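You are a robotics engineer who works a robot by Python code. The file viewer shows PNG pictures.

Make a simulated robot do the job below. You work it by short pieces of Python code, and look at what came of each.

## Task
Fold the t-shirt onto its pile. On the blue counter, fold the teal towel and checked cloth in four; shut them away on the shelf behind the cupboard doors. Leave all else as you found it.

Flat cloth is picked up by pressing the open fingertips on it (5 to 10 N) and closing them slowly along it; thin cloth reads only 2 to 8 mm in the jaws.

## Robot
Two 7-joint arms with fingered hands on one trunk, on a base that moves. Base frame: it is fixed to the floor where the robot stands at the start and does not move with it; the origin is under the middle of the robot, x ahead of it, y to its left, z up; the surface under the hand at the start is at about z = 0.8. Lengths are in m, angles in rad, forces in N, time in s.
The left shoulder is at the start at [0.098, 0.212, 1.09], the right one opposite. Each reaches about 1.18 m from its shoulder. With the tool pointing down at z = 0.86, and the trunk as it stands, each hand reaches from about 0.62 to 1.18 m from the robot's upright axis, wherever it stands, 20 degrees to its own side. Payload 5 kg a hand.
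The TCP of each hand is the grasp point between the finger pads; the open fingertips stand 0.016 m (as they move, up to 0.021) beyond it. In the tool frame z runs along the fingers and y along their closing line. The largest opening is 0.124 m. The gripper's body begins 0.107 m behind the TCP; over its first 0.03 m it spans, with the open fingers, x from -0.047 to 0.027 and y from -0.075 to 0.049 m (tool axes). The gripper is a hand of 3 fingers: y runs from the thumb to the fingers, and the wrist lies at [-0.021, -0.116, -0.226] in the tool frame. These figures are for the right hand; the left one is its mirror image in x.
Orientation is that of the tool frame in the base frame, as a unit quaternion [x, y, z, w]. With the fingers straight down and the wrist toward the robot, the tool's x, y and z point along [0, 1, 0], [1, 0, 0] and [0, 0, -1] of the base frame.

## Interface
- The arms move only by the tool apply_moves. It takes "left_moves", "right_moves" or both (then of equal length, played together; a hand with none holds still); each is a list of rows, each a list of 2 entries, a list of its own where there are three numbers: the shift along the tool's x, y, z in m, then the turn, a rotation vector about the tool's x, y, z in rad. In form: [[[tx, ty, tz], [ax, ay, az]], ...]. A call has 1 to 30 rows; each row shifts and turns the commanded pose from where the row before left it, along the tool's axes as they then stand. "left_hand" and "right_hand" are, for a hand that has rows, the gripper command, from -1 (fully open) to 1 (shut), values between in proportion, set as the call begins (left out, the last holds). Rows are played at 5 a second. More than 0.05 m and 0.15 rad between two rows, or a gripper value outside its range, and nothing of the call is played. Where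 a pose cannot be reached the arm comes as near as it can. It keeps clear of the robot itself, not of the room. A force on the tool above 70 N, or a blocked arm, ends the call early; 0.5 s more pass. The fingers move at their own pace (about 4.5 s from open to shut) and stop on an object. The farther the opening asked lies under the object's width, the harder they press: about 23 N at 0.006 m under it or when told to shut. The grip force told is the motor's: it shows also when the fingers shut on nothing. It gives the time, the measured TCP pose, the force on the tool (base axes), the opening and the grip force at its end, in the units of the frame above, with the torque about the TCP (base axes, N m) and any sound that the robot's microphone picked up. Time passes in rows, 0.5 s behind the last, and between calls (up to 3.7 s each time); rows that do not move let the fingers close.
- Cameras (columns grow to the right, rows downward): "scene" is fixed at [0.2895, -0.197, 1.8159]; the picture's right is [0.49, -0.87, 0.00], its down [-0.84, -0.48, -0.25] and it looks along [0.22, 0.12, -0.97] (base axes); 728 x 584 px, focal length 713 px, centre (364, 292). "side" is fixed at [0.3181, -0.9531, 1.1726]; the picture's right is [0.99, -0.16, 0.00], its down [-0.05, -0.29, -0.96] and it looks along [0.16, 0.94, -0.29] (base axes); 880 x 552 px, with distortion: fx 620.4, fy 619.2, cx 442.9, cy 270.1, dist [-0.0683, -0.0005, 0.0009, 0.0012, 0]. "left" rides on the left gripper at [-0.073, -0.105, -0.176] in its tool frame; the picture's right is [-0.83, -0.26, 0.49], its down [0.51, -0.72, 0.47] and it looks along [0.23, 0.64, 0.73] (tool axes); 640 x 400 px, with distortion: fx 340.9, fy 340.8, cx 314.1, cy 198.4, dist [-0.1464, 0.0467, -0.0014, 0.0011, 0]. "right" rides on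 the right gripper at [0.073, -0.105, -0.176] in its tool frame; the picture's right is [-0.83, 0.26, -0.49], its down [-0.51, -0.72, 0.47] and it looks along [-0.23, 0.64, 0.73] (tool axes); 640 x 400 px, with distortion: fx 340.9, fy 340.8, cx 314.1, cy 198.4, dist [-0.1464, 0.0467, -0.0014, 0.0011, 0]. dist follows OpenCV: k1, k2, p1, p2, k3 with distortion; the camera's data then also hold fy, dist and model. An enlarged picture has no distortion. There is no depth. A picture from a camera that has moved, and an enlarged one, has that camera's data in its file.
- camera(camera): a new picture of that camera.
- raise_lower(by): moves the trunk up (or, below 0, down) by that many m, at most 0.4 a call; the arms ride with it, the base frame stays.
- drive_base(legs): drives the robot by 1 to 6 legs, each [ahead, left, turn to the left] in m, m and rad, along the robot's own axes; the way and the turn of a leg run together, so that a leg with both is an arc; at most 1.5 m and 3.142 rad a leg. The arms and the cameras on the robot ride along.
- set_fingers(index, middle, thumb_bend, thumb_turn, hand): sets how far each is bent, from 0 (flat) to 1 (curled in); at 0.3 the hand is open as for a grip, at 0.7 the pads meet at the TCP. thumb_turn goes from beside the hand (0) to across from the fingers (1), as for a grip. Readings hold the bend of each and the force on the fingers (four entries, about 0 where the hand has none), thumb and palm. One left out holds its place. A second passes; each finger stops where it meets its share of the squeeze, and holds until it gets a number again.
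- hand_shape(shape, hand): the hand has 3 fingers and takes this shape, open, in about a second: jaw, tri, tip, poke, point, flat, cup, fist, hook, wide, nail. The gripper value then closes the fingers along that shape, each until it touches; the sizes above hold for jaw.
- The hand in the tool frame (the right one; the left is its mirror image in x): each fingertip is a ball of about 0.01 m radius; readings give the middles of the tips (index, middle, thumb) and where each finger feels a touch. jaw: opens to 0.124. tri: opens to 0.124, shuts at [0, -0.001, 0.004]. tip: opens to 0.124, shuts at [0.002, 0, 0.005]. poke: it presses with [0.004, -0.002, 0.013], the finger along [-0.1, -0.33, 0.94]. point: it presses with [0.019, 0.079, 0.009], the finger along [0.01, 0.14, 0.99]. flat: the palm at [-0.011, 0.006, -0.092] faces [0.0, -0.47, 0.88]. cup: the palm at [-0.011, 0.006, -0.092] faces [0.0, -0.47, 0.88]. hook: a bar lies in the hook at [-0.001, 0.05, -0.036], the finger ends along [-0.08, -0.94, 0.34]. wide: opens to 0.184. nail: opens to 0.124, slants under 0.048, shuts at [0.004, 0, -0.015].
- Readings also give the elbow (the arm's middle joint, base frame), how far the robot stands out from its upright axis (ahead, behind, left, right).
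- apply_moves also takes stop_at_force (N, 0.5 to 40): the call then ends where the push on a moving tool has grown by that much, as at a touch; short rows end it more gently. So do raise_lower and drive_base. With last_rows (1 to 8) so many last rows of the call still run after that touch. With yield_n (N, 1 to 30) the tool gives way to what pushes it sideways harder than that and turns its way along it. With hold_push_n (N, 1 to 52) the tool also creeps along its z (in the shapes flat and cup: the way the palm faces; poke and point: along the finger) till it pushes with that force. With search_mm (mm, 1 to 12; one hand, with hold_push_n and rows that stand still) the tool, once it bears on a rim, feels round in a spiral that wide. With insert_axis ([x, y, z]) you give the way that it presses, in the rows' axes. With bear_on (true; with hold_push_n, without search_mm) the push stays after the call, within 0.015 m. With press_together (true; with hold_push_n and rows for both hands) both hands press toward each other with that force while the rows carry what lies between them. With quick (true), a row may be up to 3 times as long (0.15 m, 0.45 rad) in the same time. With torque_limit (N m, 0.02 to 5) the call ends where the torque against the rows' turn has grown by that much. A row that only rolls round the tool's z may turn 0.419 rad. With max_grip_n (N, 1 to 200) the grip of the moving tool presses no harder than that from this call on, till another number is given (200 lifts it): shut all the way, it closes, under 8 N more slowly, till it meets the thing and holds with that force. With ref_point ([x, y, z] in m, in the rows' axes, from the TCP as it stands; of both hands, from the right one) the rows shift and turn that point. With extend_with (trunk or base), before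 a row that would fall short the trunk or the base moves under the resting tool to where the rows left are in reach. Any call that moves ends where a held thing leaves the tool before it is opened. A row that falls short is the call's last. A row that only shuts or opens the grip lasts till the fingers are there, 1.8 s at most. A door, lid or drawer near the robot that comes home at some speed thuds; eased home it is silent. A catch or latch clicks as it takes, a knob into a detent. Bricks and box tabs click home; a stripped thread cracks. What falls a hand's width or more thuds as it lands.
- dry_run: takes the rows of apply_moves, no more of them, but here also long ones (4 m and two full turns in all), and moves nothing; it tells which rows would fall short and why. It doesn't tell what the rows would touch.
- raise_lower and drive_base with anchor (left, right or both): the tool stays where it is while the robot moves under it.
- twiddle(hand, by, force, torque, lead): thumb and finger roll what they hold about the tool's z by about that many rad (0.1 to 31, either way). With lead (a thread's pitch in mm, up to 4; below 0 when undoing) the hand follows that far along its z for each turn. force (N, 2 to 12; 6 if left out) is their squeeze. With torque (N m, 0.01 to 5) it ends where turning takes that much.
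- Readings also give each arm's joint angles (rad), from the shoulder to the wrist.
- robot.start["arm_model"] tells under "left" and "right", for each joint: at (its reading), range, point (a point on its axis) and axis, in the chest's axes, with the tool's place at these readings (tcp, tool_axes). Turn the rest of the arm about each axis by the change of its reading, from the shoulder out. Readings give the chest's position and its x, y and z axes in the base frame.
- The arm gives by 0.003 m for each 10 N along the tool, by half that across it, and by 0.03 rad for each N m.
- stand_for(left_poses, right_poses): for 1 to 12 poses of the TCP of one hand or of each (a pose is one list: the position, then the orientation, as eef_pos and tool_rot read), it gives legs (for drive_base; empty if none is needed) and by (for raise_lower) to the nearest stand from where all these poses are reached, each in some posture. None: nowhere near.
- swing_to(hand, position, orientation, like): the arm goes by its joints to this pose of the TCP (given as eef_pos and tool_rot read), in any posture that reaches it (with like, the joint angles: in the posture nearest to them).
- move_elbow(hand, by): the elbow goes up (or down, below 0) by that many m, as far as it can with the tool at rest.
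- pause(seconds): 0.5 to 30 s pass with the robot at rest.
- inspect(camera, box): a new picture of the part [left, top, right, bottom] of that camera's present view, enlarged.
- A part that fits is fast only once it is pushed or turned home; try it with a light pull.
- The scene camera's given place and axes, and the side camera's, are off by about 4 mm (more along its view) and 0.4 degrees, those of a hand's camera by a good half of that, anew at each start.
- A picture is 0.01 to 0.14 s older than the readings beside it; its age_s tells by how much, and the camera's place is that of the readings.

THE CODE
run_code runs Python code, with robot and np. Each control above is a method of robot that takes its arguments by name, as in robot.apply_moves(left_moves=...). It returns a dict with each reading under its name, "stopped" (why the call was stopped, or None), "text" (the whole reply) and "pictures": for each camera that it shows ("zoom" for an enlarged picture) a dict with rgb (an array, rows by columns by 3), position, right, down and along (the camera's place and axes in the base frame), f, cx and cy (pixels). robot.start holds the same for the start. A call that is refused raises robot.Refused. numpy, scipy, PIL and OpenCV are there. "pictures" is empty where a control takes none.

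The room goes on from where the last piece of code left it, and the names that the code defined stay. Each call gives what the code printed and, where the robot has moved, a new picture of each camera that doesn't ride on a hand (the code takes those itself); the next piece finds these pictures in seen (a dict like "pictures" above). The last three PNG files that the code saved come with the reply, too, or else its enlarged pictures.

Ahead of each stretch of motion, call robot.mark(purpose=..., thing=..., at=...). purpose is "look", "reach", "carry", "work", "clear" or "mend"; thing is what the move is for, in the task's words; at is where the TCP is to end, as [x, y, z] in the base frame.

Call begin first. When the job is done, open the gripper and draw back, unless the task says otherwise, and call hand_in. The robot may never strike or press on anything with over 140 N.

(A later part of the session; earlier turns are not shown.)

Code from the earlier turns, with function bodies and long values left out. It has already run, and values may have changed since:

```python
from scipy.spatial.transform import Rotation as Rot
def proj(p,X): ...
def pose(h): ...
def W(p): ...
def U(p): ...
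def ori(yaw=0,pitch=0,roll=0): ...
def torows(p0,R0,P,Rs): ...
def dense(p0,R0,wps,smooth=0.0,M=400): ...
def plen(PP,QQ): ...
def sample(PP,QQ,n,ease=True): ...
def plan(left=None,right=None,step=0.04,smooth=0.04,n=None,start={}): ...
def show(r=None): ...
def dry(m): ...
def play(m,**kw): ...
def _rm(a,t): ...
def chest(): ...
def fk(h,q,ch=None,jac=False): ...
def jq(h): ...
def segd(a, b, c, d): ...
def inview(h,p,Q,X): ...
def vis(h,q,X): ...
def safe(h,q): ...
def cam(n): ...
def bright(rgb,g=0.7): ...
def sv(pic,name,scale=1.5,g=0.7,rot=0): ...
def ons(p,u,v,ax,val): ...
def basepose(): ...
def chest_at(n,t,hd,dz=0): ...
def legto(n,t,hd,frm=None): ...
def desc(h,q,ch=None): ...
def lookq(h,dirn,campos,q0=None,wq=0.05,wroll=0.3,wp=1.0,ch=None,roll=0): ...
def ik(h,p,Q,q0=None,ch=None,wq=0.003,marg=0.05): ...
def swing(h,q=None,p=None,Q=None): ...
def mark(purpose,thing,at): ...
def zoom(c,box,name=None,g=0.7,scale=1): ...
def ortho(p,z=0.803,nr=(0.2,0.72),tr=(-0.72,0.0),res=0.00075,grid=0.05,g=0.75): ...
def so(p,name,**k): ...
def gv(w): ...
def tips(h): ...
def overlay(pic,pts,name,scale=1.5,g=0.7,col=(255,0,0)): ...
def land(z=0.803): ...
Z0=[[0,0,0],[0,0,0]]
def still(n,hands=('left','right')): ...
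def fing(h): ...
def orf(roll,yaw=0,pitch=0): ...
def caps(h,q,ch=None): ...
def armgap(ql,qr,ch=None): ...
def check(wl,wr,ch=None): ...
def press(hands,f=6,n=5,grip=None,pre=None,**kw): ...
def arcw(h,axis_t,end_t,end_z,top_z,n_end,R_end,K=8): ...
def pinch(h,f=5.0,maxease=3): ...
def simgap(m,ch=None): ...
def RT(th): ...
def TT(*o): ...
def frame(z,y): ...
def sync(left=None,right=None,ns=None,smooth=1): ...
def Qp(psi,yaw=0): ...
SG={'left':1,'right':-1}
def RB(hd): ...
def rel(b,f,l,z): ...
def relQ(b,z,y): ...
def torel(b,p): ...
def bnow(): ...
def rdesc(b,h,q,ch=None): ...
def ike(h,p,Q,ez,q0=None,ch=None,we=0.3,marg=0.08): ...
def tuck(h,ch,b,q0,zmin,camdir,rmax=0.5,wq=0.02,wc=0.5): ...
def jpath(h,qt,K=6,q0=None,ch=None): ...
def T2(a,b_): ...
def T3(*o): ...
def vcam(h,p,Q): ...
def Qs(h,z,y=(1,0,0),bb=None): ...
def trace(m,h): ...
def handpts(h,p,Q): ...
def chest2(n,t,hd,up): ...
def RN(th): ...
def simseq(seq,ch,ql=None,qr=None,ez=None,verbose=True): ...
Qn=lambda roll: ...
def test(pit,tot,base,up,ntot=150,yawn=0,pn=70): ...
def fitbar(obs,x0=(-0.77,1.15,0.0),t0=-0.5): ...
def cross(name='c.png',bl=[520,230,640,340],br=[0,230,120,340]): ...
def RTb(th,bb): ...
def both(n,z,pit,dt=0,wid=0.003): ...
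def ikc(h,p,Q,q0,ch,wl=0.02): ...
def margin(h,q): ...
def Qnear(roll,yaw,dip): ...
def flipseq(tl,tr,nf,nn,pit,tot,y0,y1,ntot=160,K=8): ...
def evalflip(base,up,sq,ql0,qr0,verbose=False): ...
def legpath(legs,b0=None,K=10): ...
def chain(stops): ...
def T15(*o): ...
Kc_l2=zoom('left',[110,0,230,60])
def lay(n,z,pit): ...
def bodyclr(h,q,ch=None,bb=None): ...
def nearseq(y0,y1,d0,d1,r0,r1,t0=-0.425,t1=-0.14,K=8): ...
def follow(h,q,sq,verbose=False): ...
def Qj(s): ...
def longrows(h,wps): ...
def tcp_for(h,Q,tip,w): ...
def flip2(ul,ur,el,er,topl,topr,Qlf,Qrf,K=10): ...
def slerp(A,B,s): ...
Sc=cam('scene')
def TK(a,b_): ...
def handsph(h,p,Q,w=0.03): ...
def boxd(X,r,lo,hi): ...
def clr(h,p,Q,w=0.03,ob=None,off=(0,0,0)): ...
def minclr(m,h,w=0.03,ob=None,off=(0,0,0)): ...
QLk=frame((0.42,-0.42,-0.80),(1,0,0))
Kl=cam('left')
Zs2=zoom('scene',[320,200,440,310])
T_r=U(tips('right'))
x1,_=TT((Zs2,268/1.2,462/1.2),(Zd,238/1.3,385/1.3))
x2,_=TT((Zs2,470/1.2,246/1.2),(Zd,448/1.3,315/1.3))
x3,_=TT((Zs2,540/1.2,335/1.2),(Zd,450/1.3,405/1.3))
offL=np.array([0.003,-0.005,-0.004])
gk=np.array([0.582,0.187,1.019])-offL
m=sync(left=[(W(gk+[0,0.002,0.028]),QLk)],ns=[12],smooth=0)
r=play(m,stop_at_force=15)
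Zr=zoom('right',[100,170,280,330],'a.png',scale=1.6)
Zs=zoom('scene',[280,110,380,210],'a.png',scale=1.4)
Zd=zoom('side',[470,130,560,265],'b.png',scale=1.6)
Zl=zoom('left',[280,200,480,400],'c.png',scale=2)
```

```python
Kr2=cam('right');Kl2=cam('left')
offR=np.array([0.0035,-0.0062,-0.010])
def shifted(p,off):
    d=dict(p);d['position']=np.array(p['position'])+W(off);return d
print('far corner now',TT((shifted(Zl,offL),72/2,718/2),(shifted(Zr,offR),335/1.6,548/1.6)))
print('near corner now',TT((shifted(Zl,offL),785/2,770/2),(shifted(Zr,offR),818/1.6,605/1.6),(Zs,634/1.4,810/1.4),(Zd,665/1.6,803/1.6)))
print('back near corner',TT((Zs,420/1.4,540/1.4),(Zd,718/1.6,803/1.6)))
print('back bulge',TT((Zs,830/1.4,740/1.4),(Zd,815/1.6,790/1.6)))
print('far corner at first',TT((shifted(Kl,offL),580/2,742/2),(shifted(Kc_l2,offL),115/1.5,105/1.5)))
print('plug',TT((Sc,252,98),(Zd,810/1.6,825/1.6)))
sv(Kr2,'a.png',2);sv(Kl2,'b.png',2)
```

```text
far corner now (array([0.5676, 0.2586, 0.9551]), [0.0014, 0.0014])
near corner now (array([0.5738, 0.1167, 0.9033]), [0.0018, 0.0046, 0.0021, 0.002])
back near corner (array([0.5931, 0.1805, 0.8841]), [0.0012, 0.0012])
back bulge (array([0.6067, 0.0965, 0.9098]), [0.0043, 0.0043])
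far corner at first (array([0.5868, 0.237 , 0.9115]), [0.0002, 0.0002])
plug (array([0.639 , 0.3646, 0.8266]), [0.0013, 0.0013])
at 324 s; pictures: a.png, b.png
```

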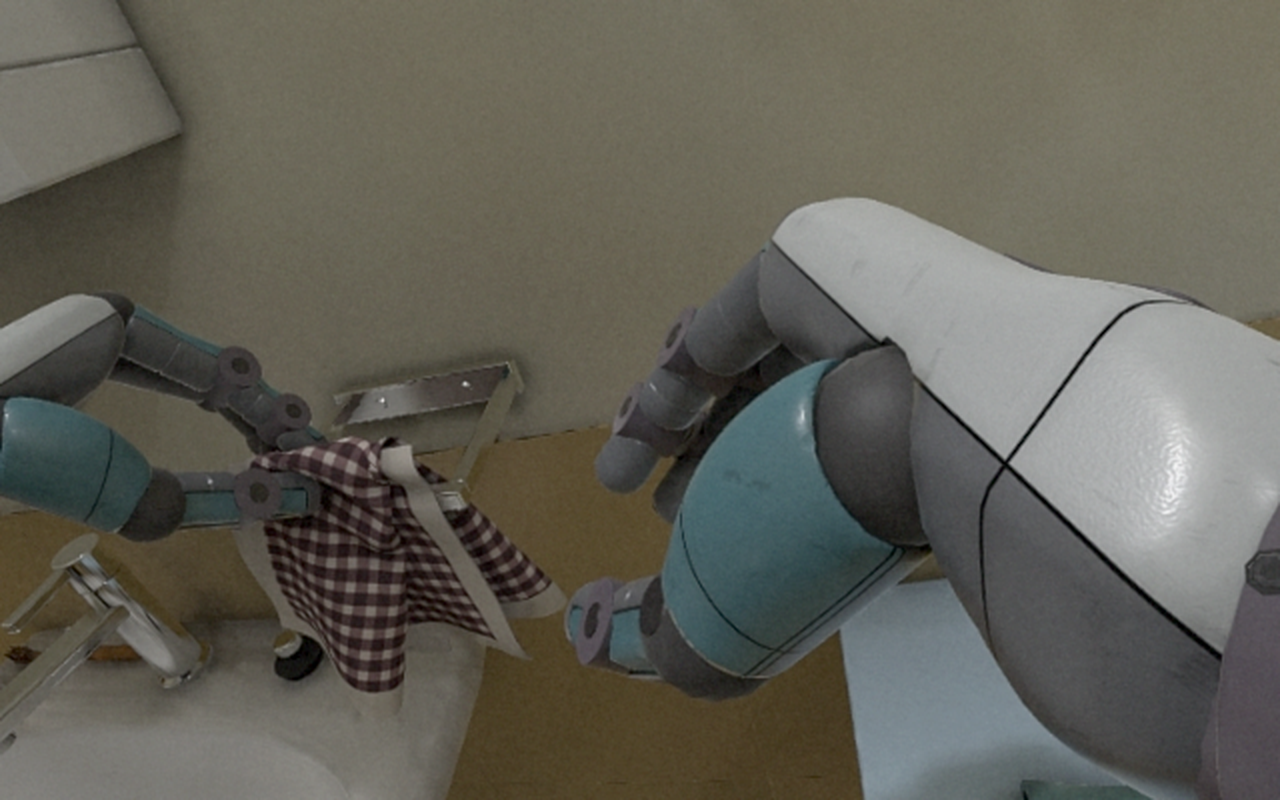

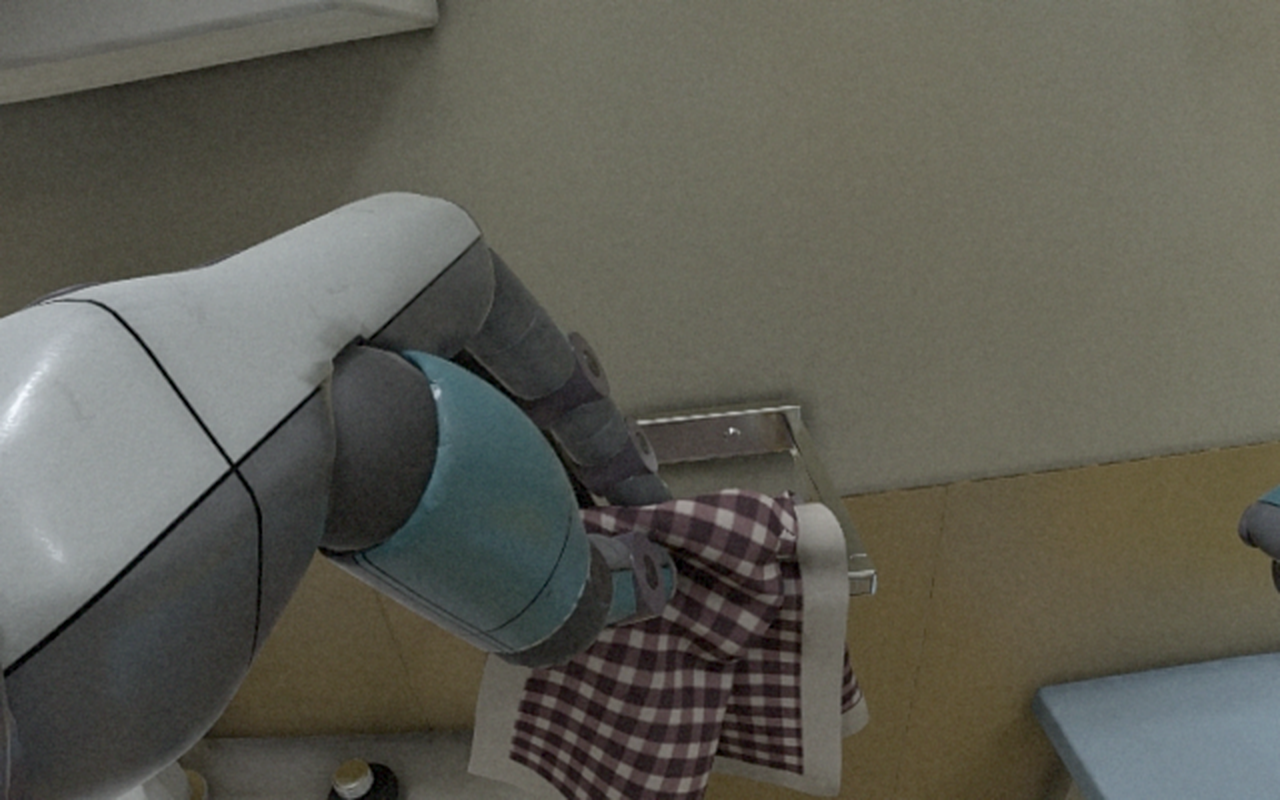

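```python
QRc=frame((0.30,0.95,-0.06),(1,0,0))
print(ons(Zd,660/1.6,740/1.6,1,0.118),ons(Zd,680/1.6,640/1.6,1,0.118),ons(Zd,733/1.6,740/1.6,1,0.11),ons(Zs,615/1.4,740/1.4,2,0.925))
gc=np.array([0.565,0.134,0.927])
prec=gc+[-0.012,-0.055,0.003]
m=plan(right=[(W([0.52,0.04,0.97]),slerp(pose('right')[1],QRc,0.7)),(W(prec-offR),QRc)],step=0.035,smooth=0.03)
g=simgap(m);print(g[0]);desc('right',g[2]['right']);print(minclr(m,'right',0.03,off=offR));dry(m)
e_,w_=fk('right',g[2]['right'])[2][[3,5]];print('bulge',U(e_+(w_-e_)*0.68))
```

```text
[0.5735 0.118  0.918 ] [0.5777 0.118  0.9441] [0.5912 0.11   0.9202] [0.5746 0.119  0.925 ]
(np.float64(0.098), 'fing', 'fing')
 q [ 0.88 -0.22 -0.36  0.86 -0.46  0.02  2.02] tcp [0.55 0.09 0.94] cam [ 0.4  -0.05  1.02] along [ 0.83  0.49 -0.26] right [ 0.1  -0.6  -0.79] elb [ 0.01 -0.35  0.99] wr [ 0.37 -0.1   0.93]
{'cab': 0.261, 'door': 0.281, 'fararm': 0.155, 'neararm': 0.068, 'bar': 0.068, 'wall': 0.078, 'tap': 0.369, 'sink': 0.125, 'counter': 0.06}
every row is in reach
right fingertips at the last pose, as now bent (base frame): [[0.581, -0.032, 0.949], [0.581, -0.034, 0.924], [0.535, -0.008, 0.939]]
bulge [ 0.2559 -0.1762  0.9489]
at 324 s; pictures: scene, side
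```

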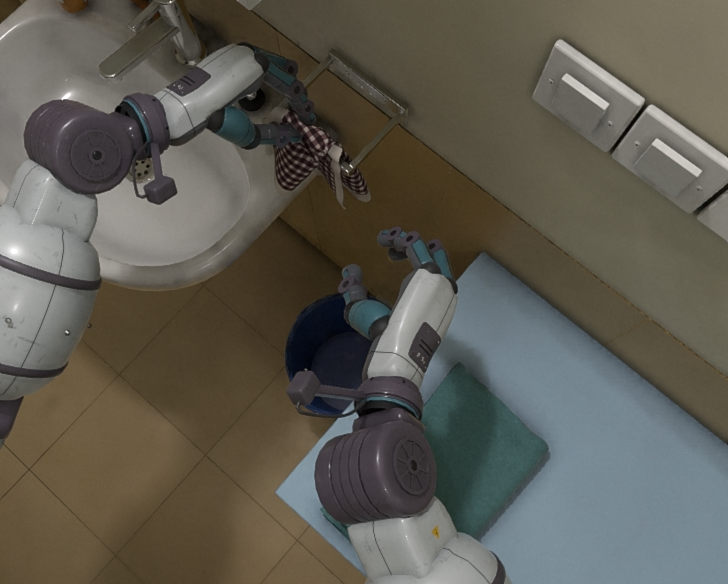

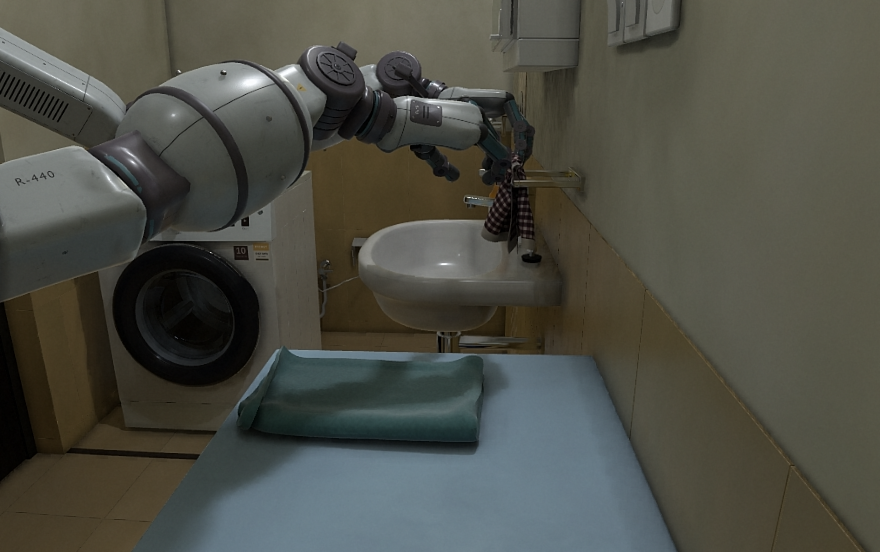

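```python
QRc=frame((0.30,0.93,-0.21),(1,0,0))
gc=np.array([0.570,0.137,0.927])
prec=gc+[-0.004,-0.058,0.004]
m=plan(right=[(W([0.53,0.04,0.975]),slerp(pose('right')[1],QRc,0.7)),(W(prec-offR),QRc)],step=0.03,smooth=0.03)
g=simgap(m);desc('right',g[2]['right']);e_,w_=fk('right',g[2]['right'])[2][[3,5]];print('bulge',U(e_+(w_-e_)*0.68))
mark('reach','checked cloth',W(gc-offR))
r=play(m,right_hand=gv(0.022));show(r)
Zs=zoom('scene',[290,140,410,260]);overlay(Zs,tips('right')+W(offR),'a.png',scale=1.3)
Zl=zoom('left',[340,230,540,400],'c.png',scale=1.6)
Zr=zoom('right',[180,170,380,370],'b.png',scale=1.8)
```

```text
q [ 0.94 -0.14 -0.54  0.89 -0.44 -0.14  2.07] tcp [0.56 0.09 0.94] cam [ 0.41 -0.03  1.04] along [ 0.83  0.44 -0.34] right [ 0.1  -0.71 -0.69] elb [ 0.04 -0.37  1.  ] wr [ 0.38 -0.1   0.96]
bulge [ 0.2746 -0.1842  0.9734]
stopped: None | clock 325.7 | sound []
left room [0.5785 0.194  1.0508] z-ax [ 0.42 -0.43 -0.8 ] y-ax [0.91 0.19 0.37] F [-1.2  0.6 -1.4] w 0.0059 gf 10.3 elb [-0.03  0.15  1.08]
right room [0.563  0.0858 0.9417] z-ax [ 0.3   0.93 -0.21] y-ax [ 0.95 -0.29  0.07] F [1.8 0.5 3.5] w 0.021 gf 0.0 elb [ 0.05 -0.38  1.01]
base room [-0.33   -0.3137] 11.4 chest [-0.3198 -0.3154  1.3511] out [1.05, 0.26, 0.54, 0.28]
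at 327 s; pictures: scene, side, a.png, c.png, b.png
```

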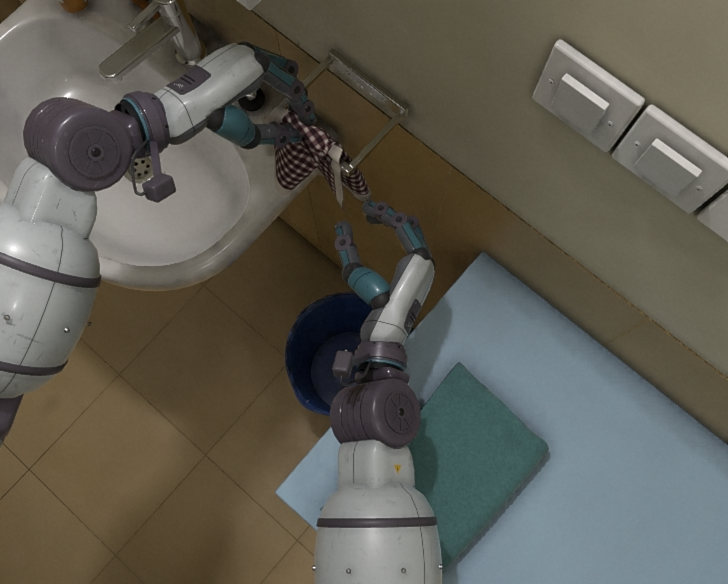

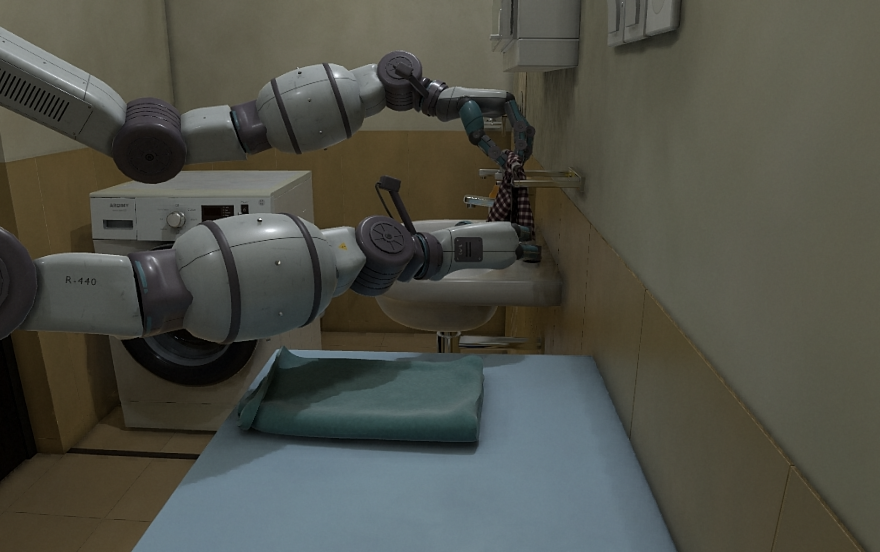

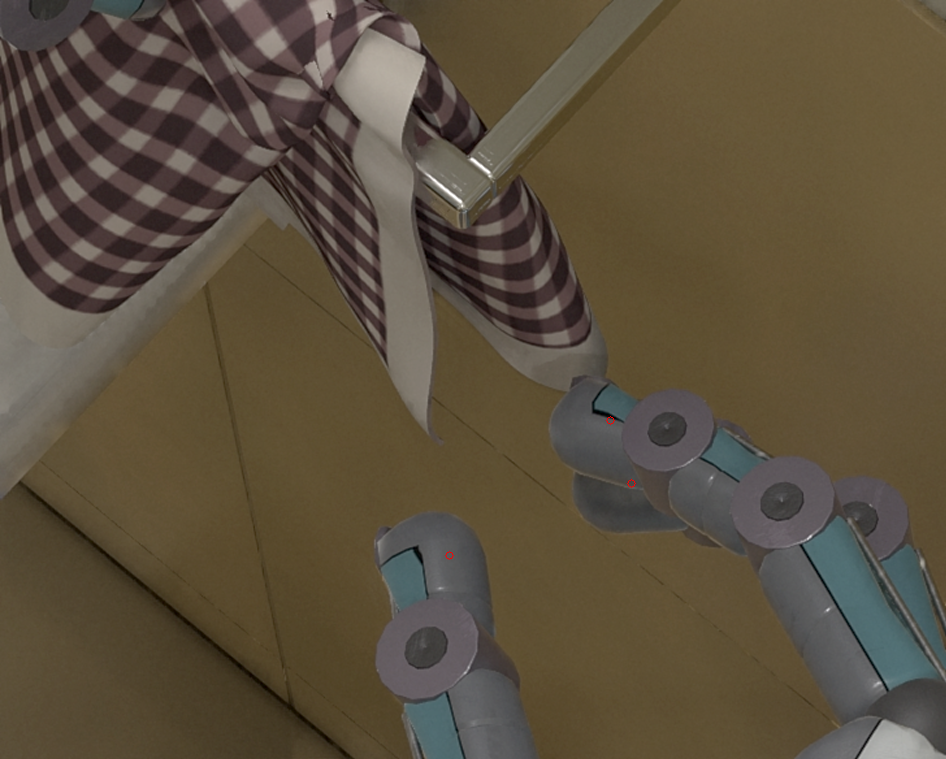

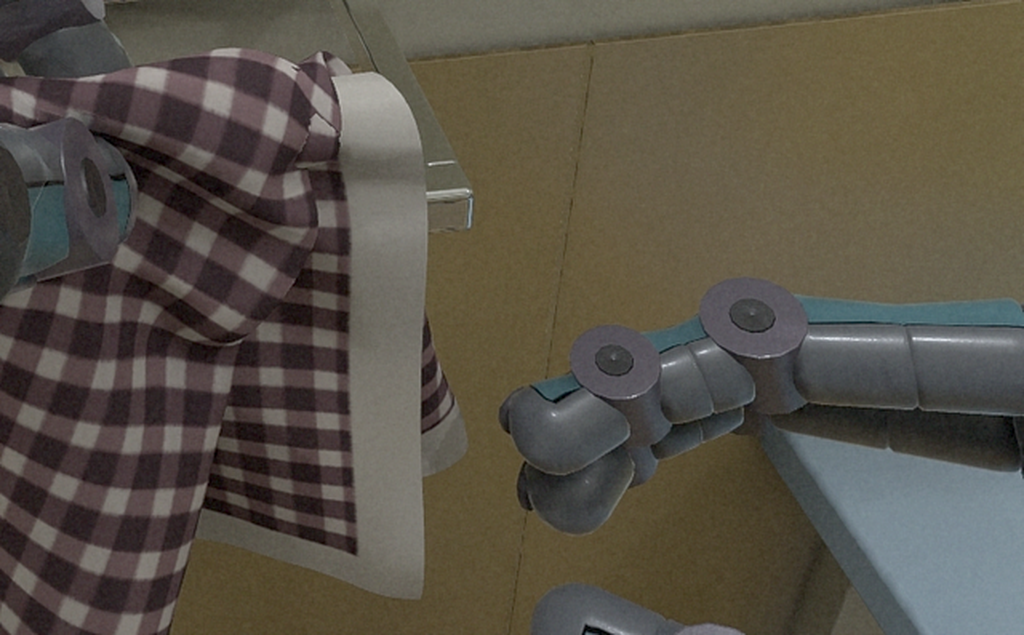

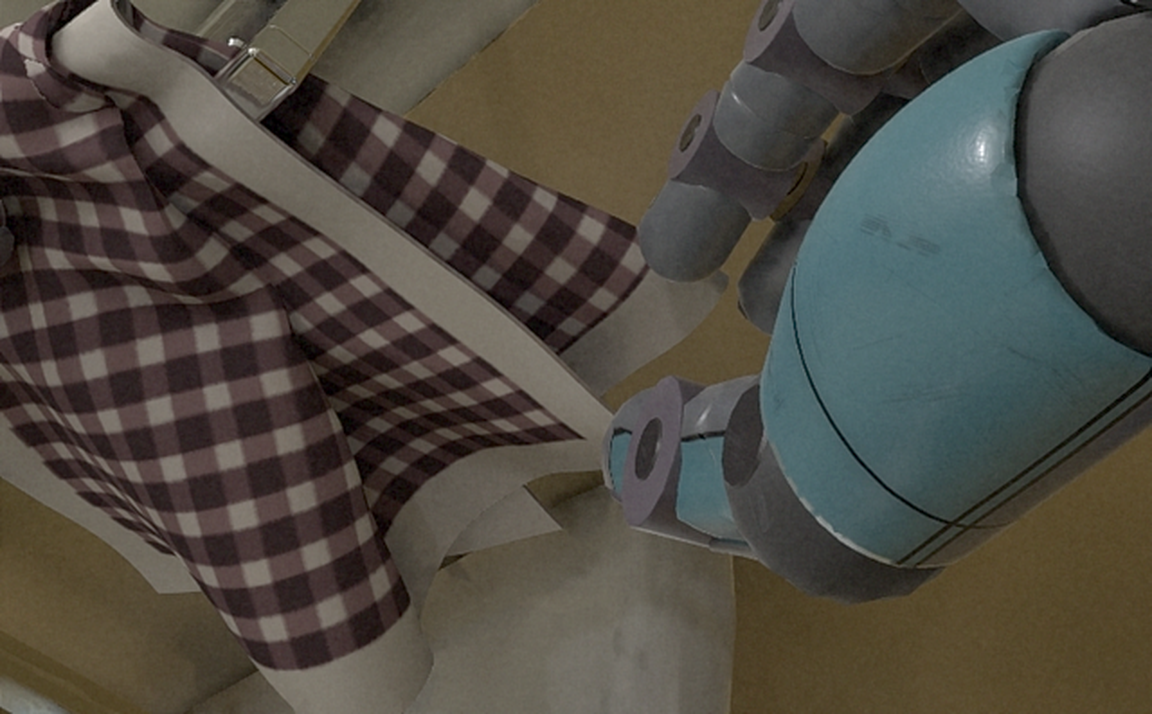

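```python
gc=np.array([0.573,0.137,0.927])
m=sync(right=[(W(gc+[-0.001,-0.03,0.002]-offR),QRc),(W(gc-offR),QRc)],ns=[3,3],smooth=0)
r=play(m);show(r)
Zs=zoom('scene',[280,120,400,240],'a.png',scale=1.3)
Zl=zoom('left',[340,230,540,400],'c.png',scale=1.6)
Zr=zoom('right',[180,170,380,370],'b.png',scale=1.8)
```

```text
stopped: None | clock 328.6 | sound []
left room [0.5784 0.1946 1.05  ] z-ax [ 0.42 -0.43 -0.8 ] y-ax [0.91 0.19 0.37] F [-1.1  0.5 -1.2] w 0.0059 gf 10.3 elb [-0.03  0.15  1.09]
right room [0.5693 0.1433 0.9363] z-ax [ 0.3   0.93 -0.21] y-ax [ 0.95 -0.3   0.07] F [1.4 0.6 3.4] w 0.021 gf 0.1 elb [ 0.04 -0.28  1.05]
base room [-0.33   -0.3137] 11.4 chest [-0.3201 -0.3146  1.3513] out [1.05, 0.26, 0.54, 0.3]
at 330 s; pictures: scene, side, a.png, c.png, b.png
```

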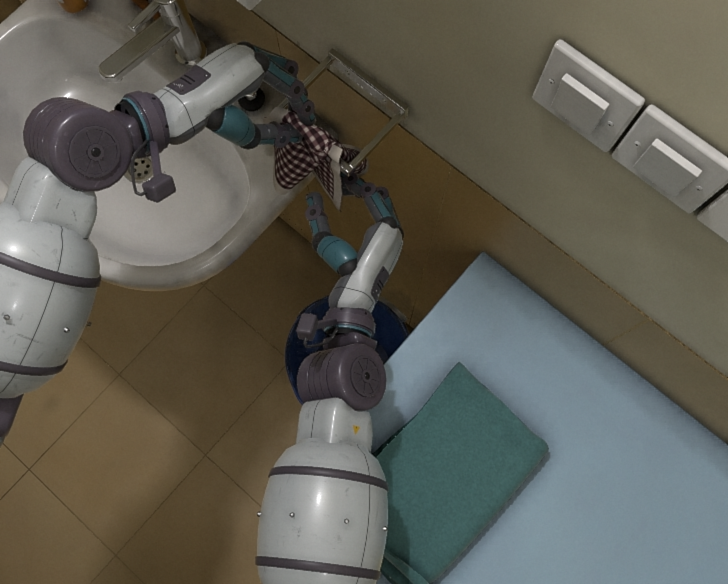

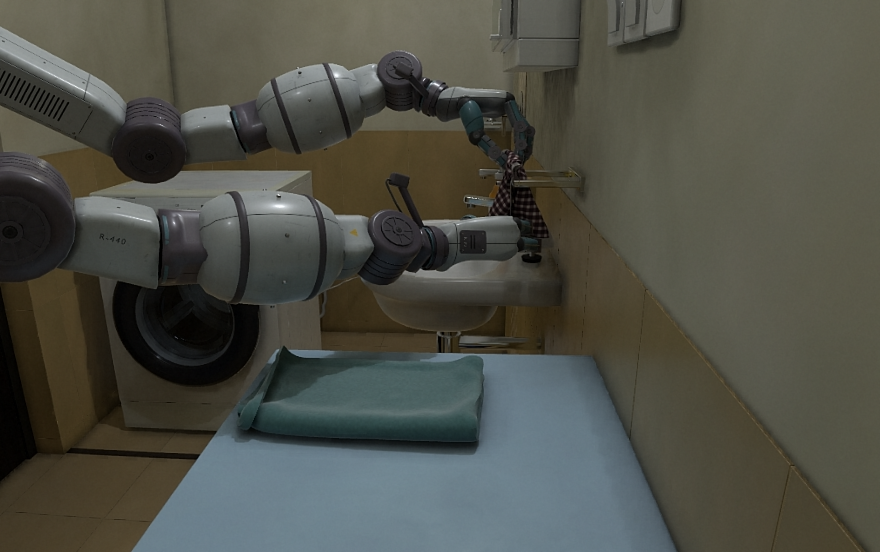

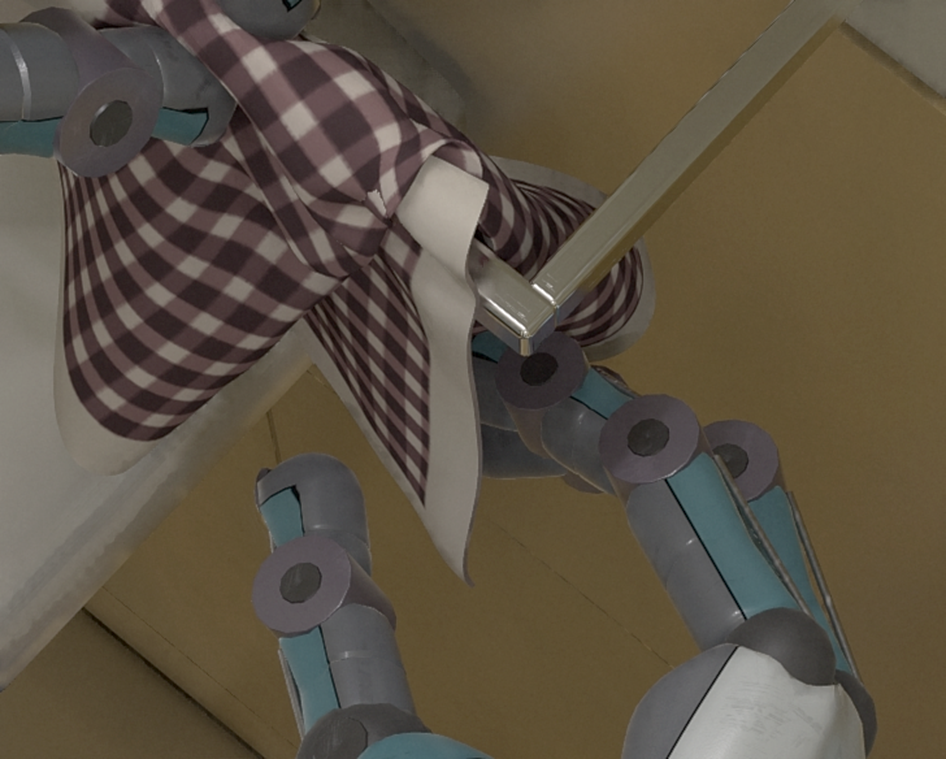

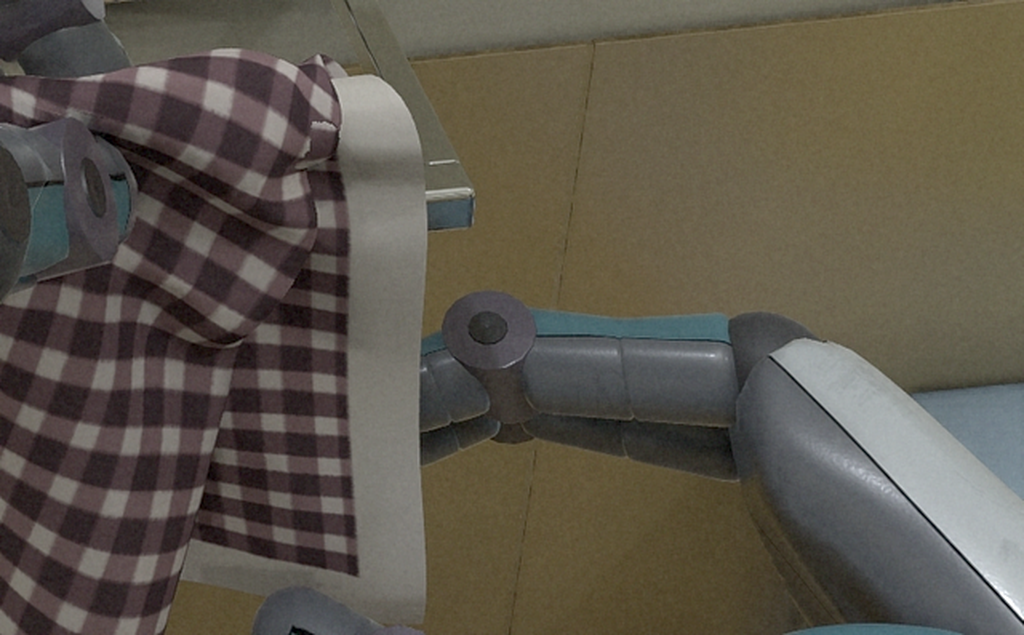

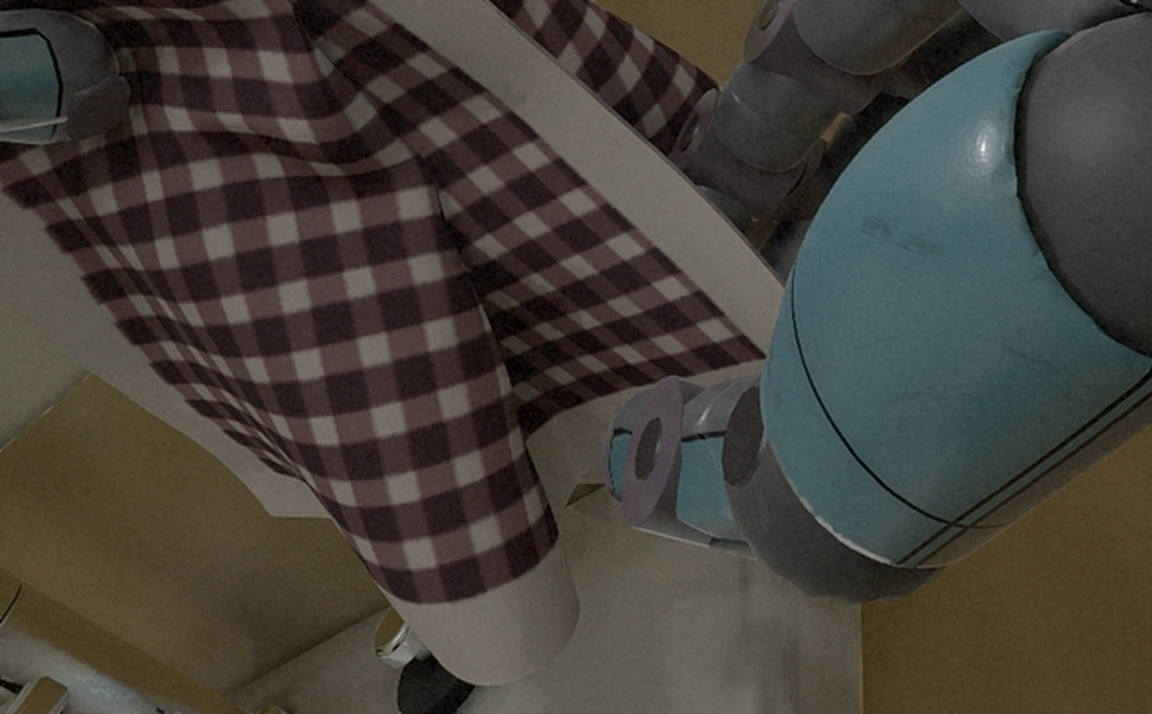

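```python
m=plan(right=[(W(gc+[0,-0.004,0]-offR),QRc)],n=2);m={k:v+[Z0]*5 for k,v in m.items()}
r=play(m,right_hand=1,max_grip_n=200);show(r);fing('right')
Zs=zoom('scene',[280,120,400,240],'a.png',scale=1.3)
Zl=zoom('left',[340,230,540,400],'c.png',scale=1.6)
```

```text
stopped: None | clock 331.7 | sound []
left room [0.5787 0.194  1.0507] z-ax [ 0.42 -0.43 -0.8 ] y-ax [0.91 0.19 0.37] F [-1.4  0.3 -1.4] w 0.0059 gf 10.1 elb [-0.03  0.15  1.09]
right room [0.5693 0.1388 0.9377] z-ax [ 0.3   0.93 -0.21] y-ax [ 0.95 -0.29  0.07] F [1.6 0.7 3.6] w 0.0 gf 22.0 elb [ 0.04 -0.3   1.04]
base room [-0.33   -0.3137] 11.4 chest [-0.32   -0.3153  1.3514] out [1.05, 0.26, 0.54, 0.3]
right tips [[0.0131, 0.0035, 0.0054], [-0.0149, 0.0033, 0.0038], [-0.0007, -0.0065, 0.004]] ff [0.0, 0.1, 0.1, 0.1, 0.1, 0.0] bend [0.7, 0.71, 0.7, 1.0]
at 332 s; pictures: scene, side, a.png, c.png
```

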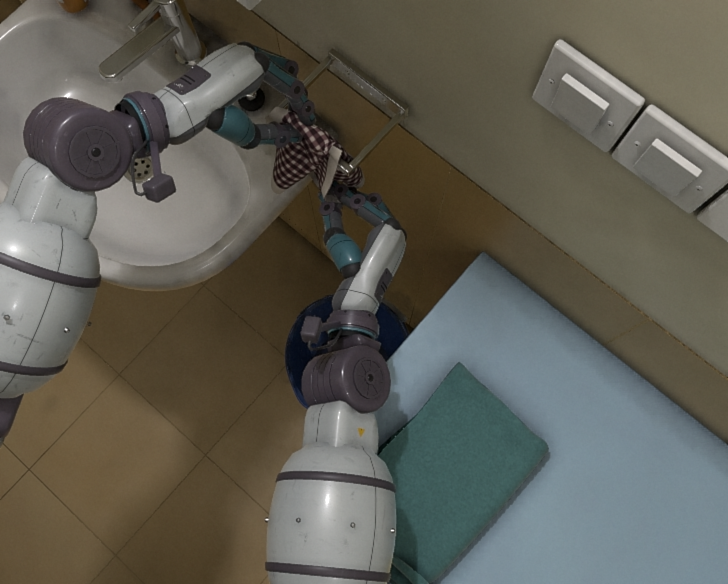

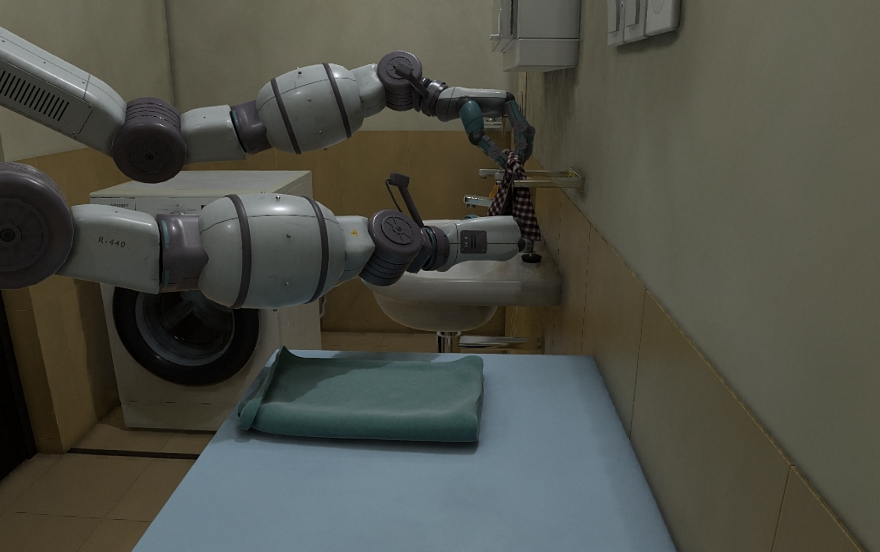

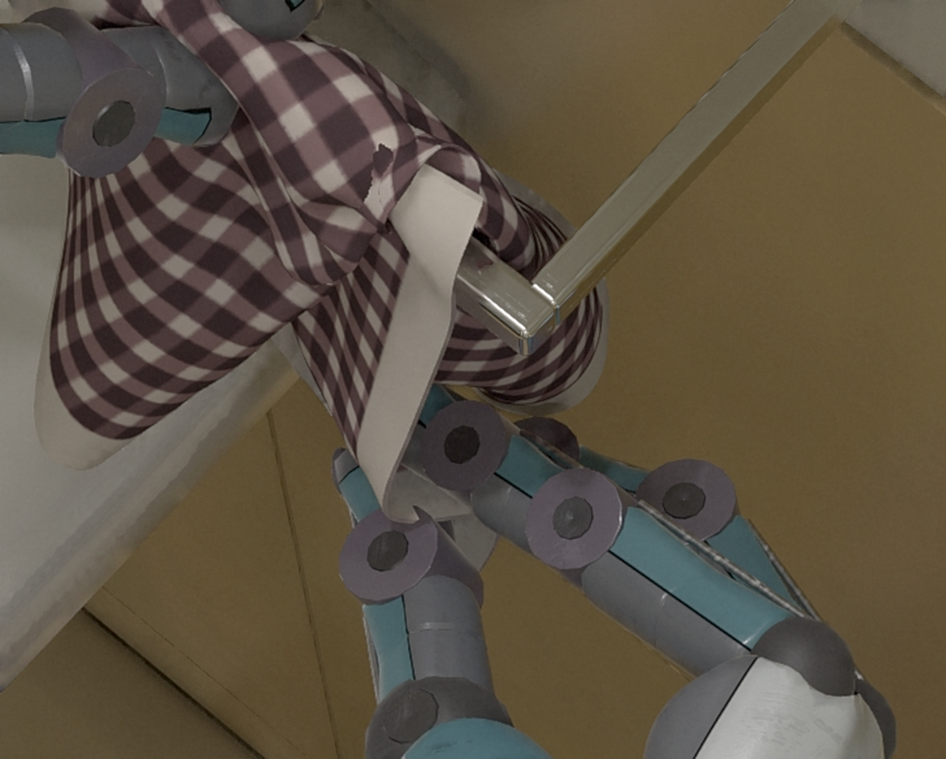

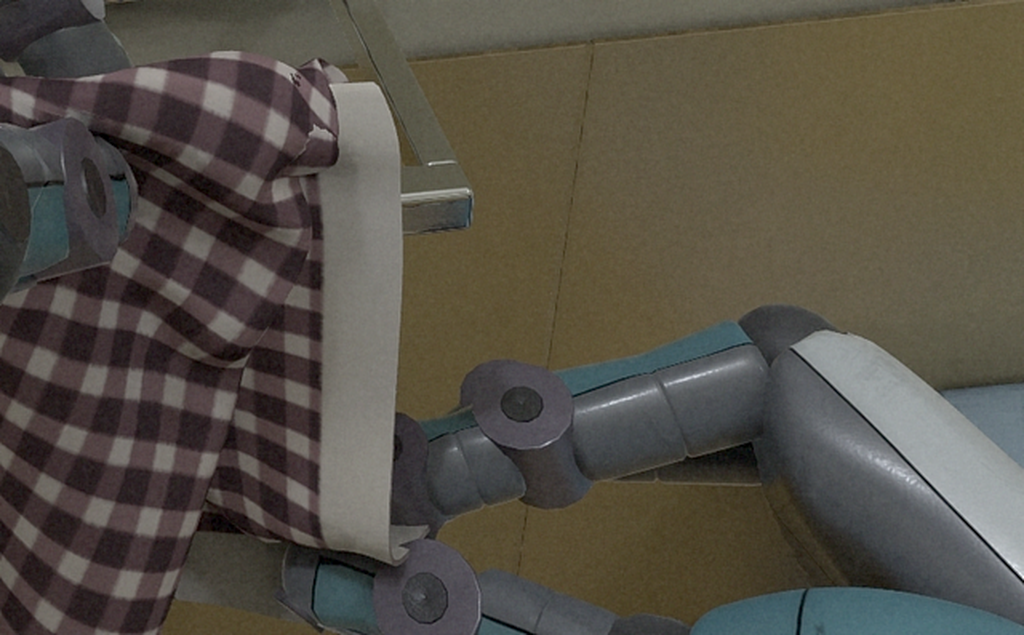

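```python
ul=U(pose('left')[0]);ur=U(pose('right')[0])
Rz=lambda a:Rot.from_rotvec([0,0,np.radians(a)])
QRh=Rz(-15)*RT(75)*QRc
QLw=frame((0.45,-0.87,-0.15),(1,0,0))
wl=[(W(ul+[0,0,-0.006]),QLk),(W([0.545,0.22,1.085]),QLk),(W([0.43,0.26,1.09]),slerp(QLk,QLw,0.4)),(W([0.32,0.23,1.05]),slerp(QLk,QLw,0.8)),(W([0.25,0.18,1.0]),QLw)]
wr=[(W(ur+[-0.02,0,0.002]),RT(5)*QRc),(W([0.50,0.12,0.965]),RT(25)*QRc),(W([0.44,0.085,1.04]),slerp(QRc,QRh,0.6)),(W([0.38,0.03,1.14]),slerp(QRc,QRh,0.85)),(W([0.34,-0.02,1.215]),QRh)]
m=sync(left=wl,right=wr,ns=[4,4,5,5,6],smooth=2)
g=simgap(m);print(g[0],g[1]);[desc(h,g[2][h]) for h in SG];print(minclr(m,'left',off=offL),minclr(m,'right',0,off=offR))
d=dry(m)
if 'every row' in d['text']:
    mark('mend','checked cloth',wr[-1][0])
    r=play(m,left_hand=gv(0.036),right_hand=1,max_grip_n=200);show(r)
    Kl=cam('left');sv(Kl,'a.png',2);Zd=zoom('side',[230,20,500,380],'b.png',scale=1.5)
```

```text
(np.float64(0.063), 'fing', 'fing') 2
 q [ 0.32  0.38  0.4   1.66  1.64 -1.05  0.23] tcp [0.25 0.18 1.  ] cam [0.08 0.28 1.09] along [ 0.9  -0.32 -0.29] right [-0.01 -0.69  0.72] elb [-0.32  0.1   0.91] wr [0.04 0.33 1.  ]
 q [ 1.07 -0.05 -0.44  1.82  0.62 -1.93  2.58] tcp [ 0.34 -0.02  1.21] cam [ 0.37 -0.15  1.39] along [ 0.01  0.45 -0.89] right [-0.8  -0.52 -0.28] elb [ 0.1  -0.41  1.05] wr [ 0.27 -0.19  1.39]
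{'cab': 0.034, 'door': 0.055, 'fararm': 0.015, 'neararm': 0.057, 'bar': 0.008, 'wall': 0.056, 'tap': 0.192, 'sink': 0.122, 'counter': 0.281} {'cab': 0.256, 'door': 0.258, 'fararm': 0.107, 'neararm': 0.054, 'bar': 0.054, 'wall': 0.071, 'tap': 0.32, 'sink': 0.082, 'counter': 0.091}
every row is in reach
left fingertips at the last pose, as now bent (base frame): [[0.289, 0.123, 1.007], [0.292, 0.128, 0.983], [0.27, 0.12, 0.996]]
right fingertips at the last pose, as now bent (base frame): [[0.341, -0.085, 1.21], [0.318, -0.08, 1.206], [0.329, -0.08, 1.219]]
stopped: None | clock 338.3 | sound []
left room [0.2498 0.1802 0.9984] z-ax [ 0.46 -0.88 -0.15] y-ax [0.89 0.45 0.08] F [-1.9 -0.4 -0.6] w 0.0347 gf 0.2 elb [-0.32  0.1   0.91]
right room [ 0.3408 -0.0193  1.2149] z-ax [ 0.12  0.93 -0.35] y-ax [ 0.23 -0.37 -0.9 ] F [1.9 0.6 2.6] w 0.0 gf 22.3 elb [ 0.16 -0.51  1.11]
base room [-0.33   -0.3137] 11.4 chest [-0.3195 -0.3146  1.351 ] out [0.74, 0.26, 0.62, 0.37]
at 339 s; pictures: scene, side, a.png, b.png
```

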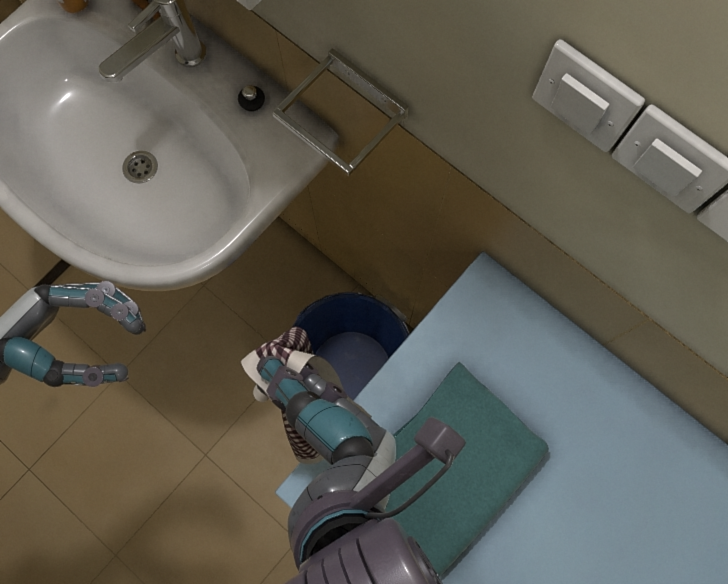

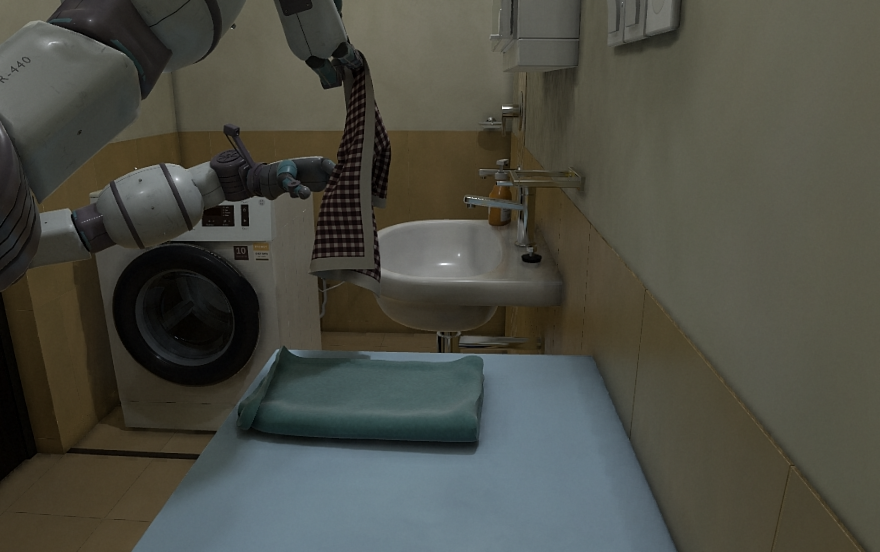

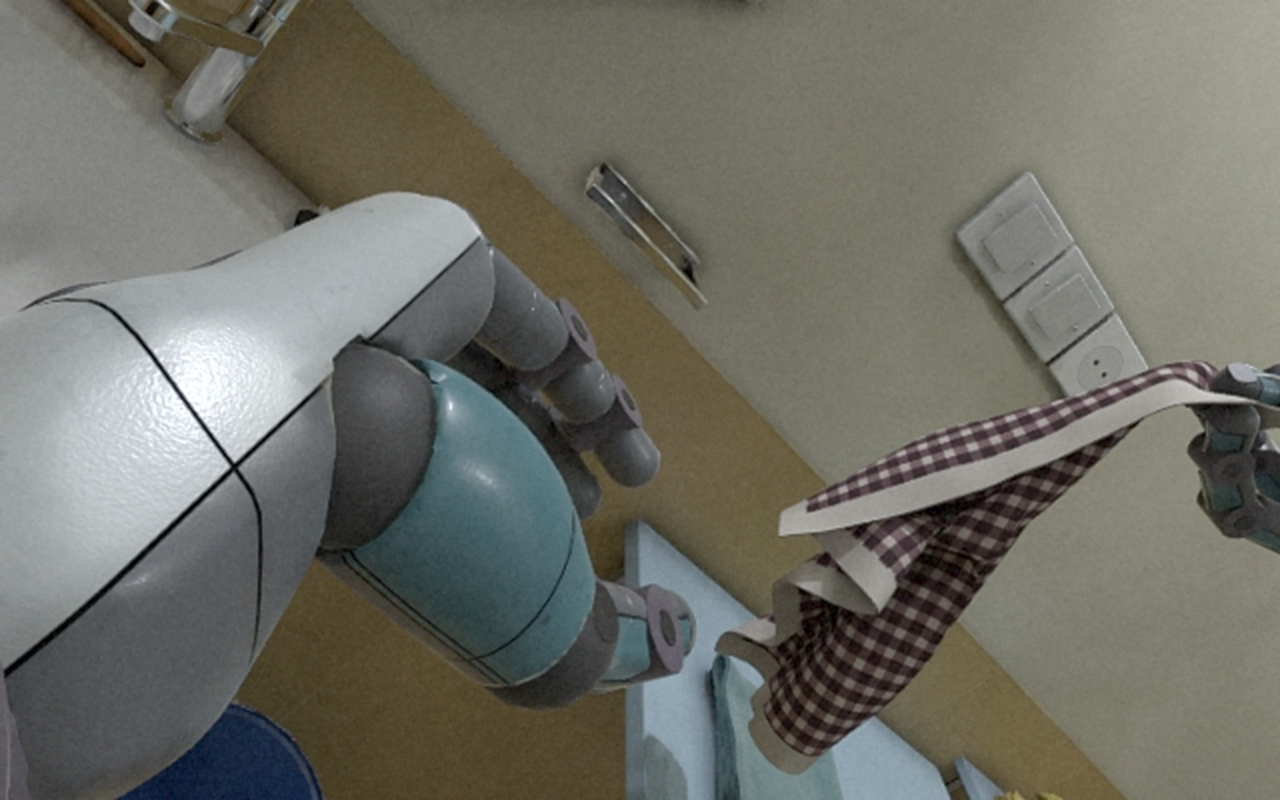

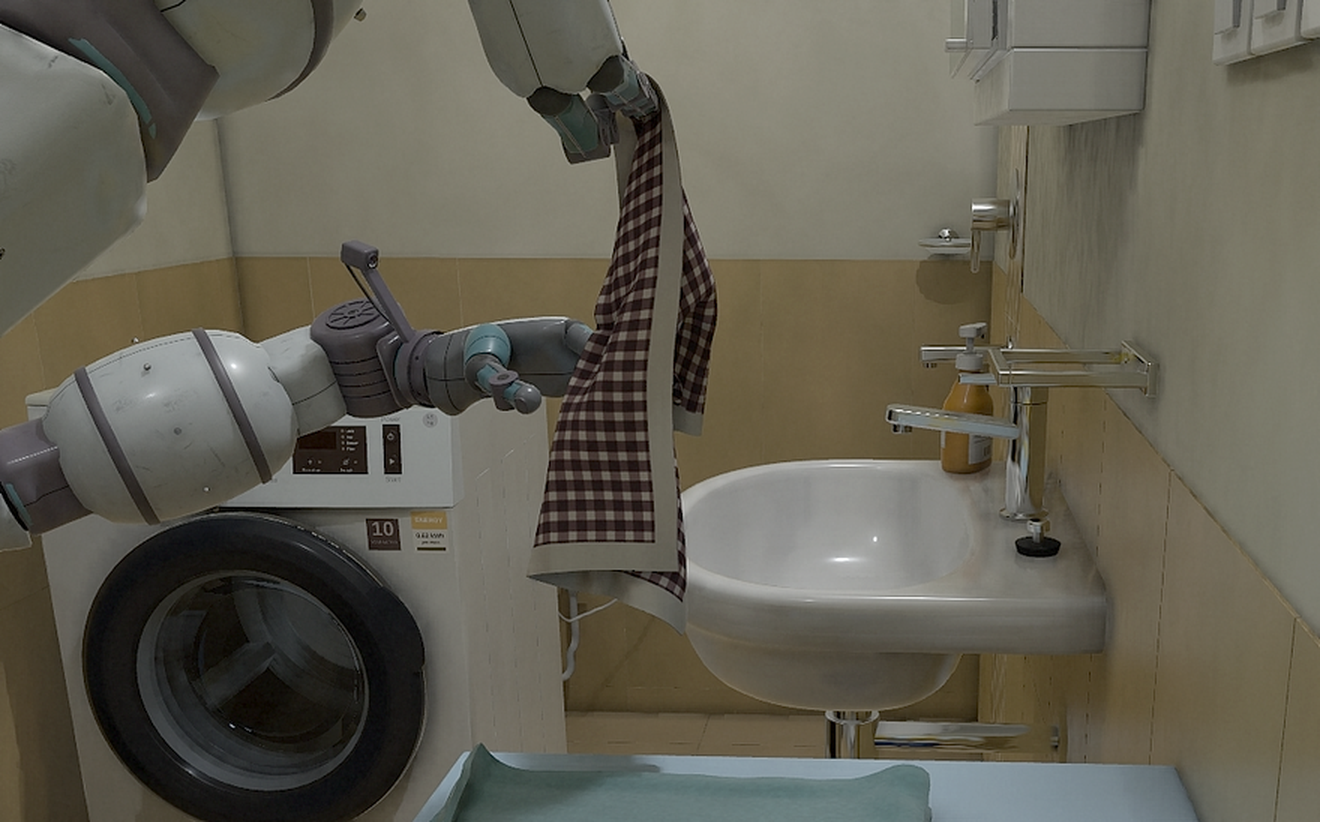

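```python
Zl=zoom('left',[345,215,505,400],'a.png',scale=2.2);Kr=cam('right');sv(Kr,'b.png',2)
Zs=zoom('scene',[225,310,335,470],'c.png',scale=1.5)
print(TT((shifted(Kl,offL),779/2,535/2),(Zd,700/1.5,435/1.5)),TT((shifted(Kl,offL),779/2,535/2),(Zd,674/1.5,430/1.5)))
```

```text
(array([0.375 , 0.0505, 0.9907]), [0.0019, 0.0019]) (array([0.3569, 0.0625, 0.9939]), [0.0044, 0.0044])
at 344 s; pictures: a.png, b.png, c.png
```

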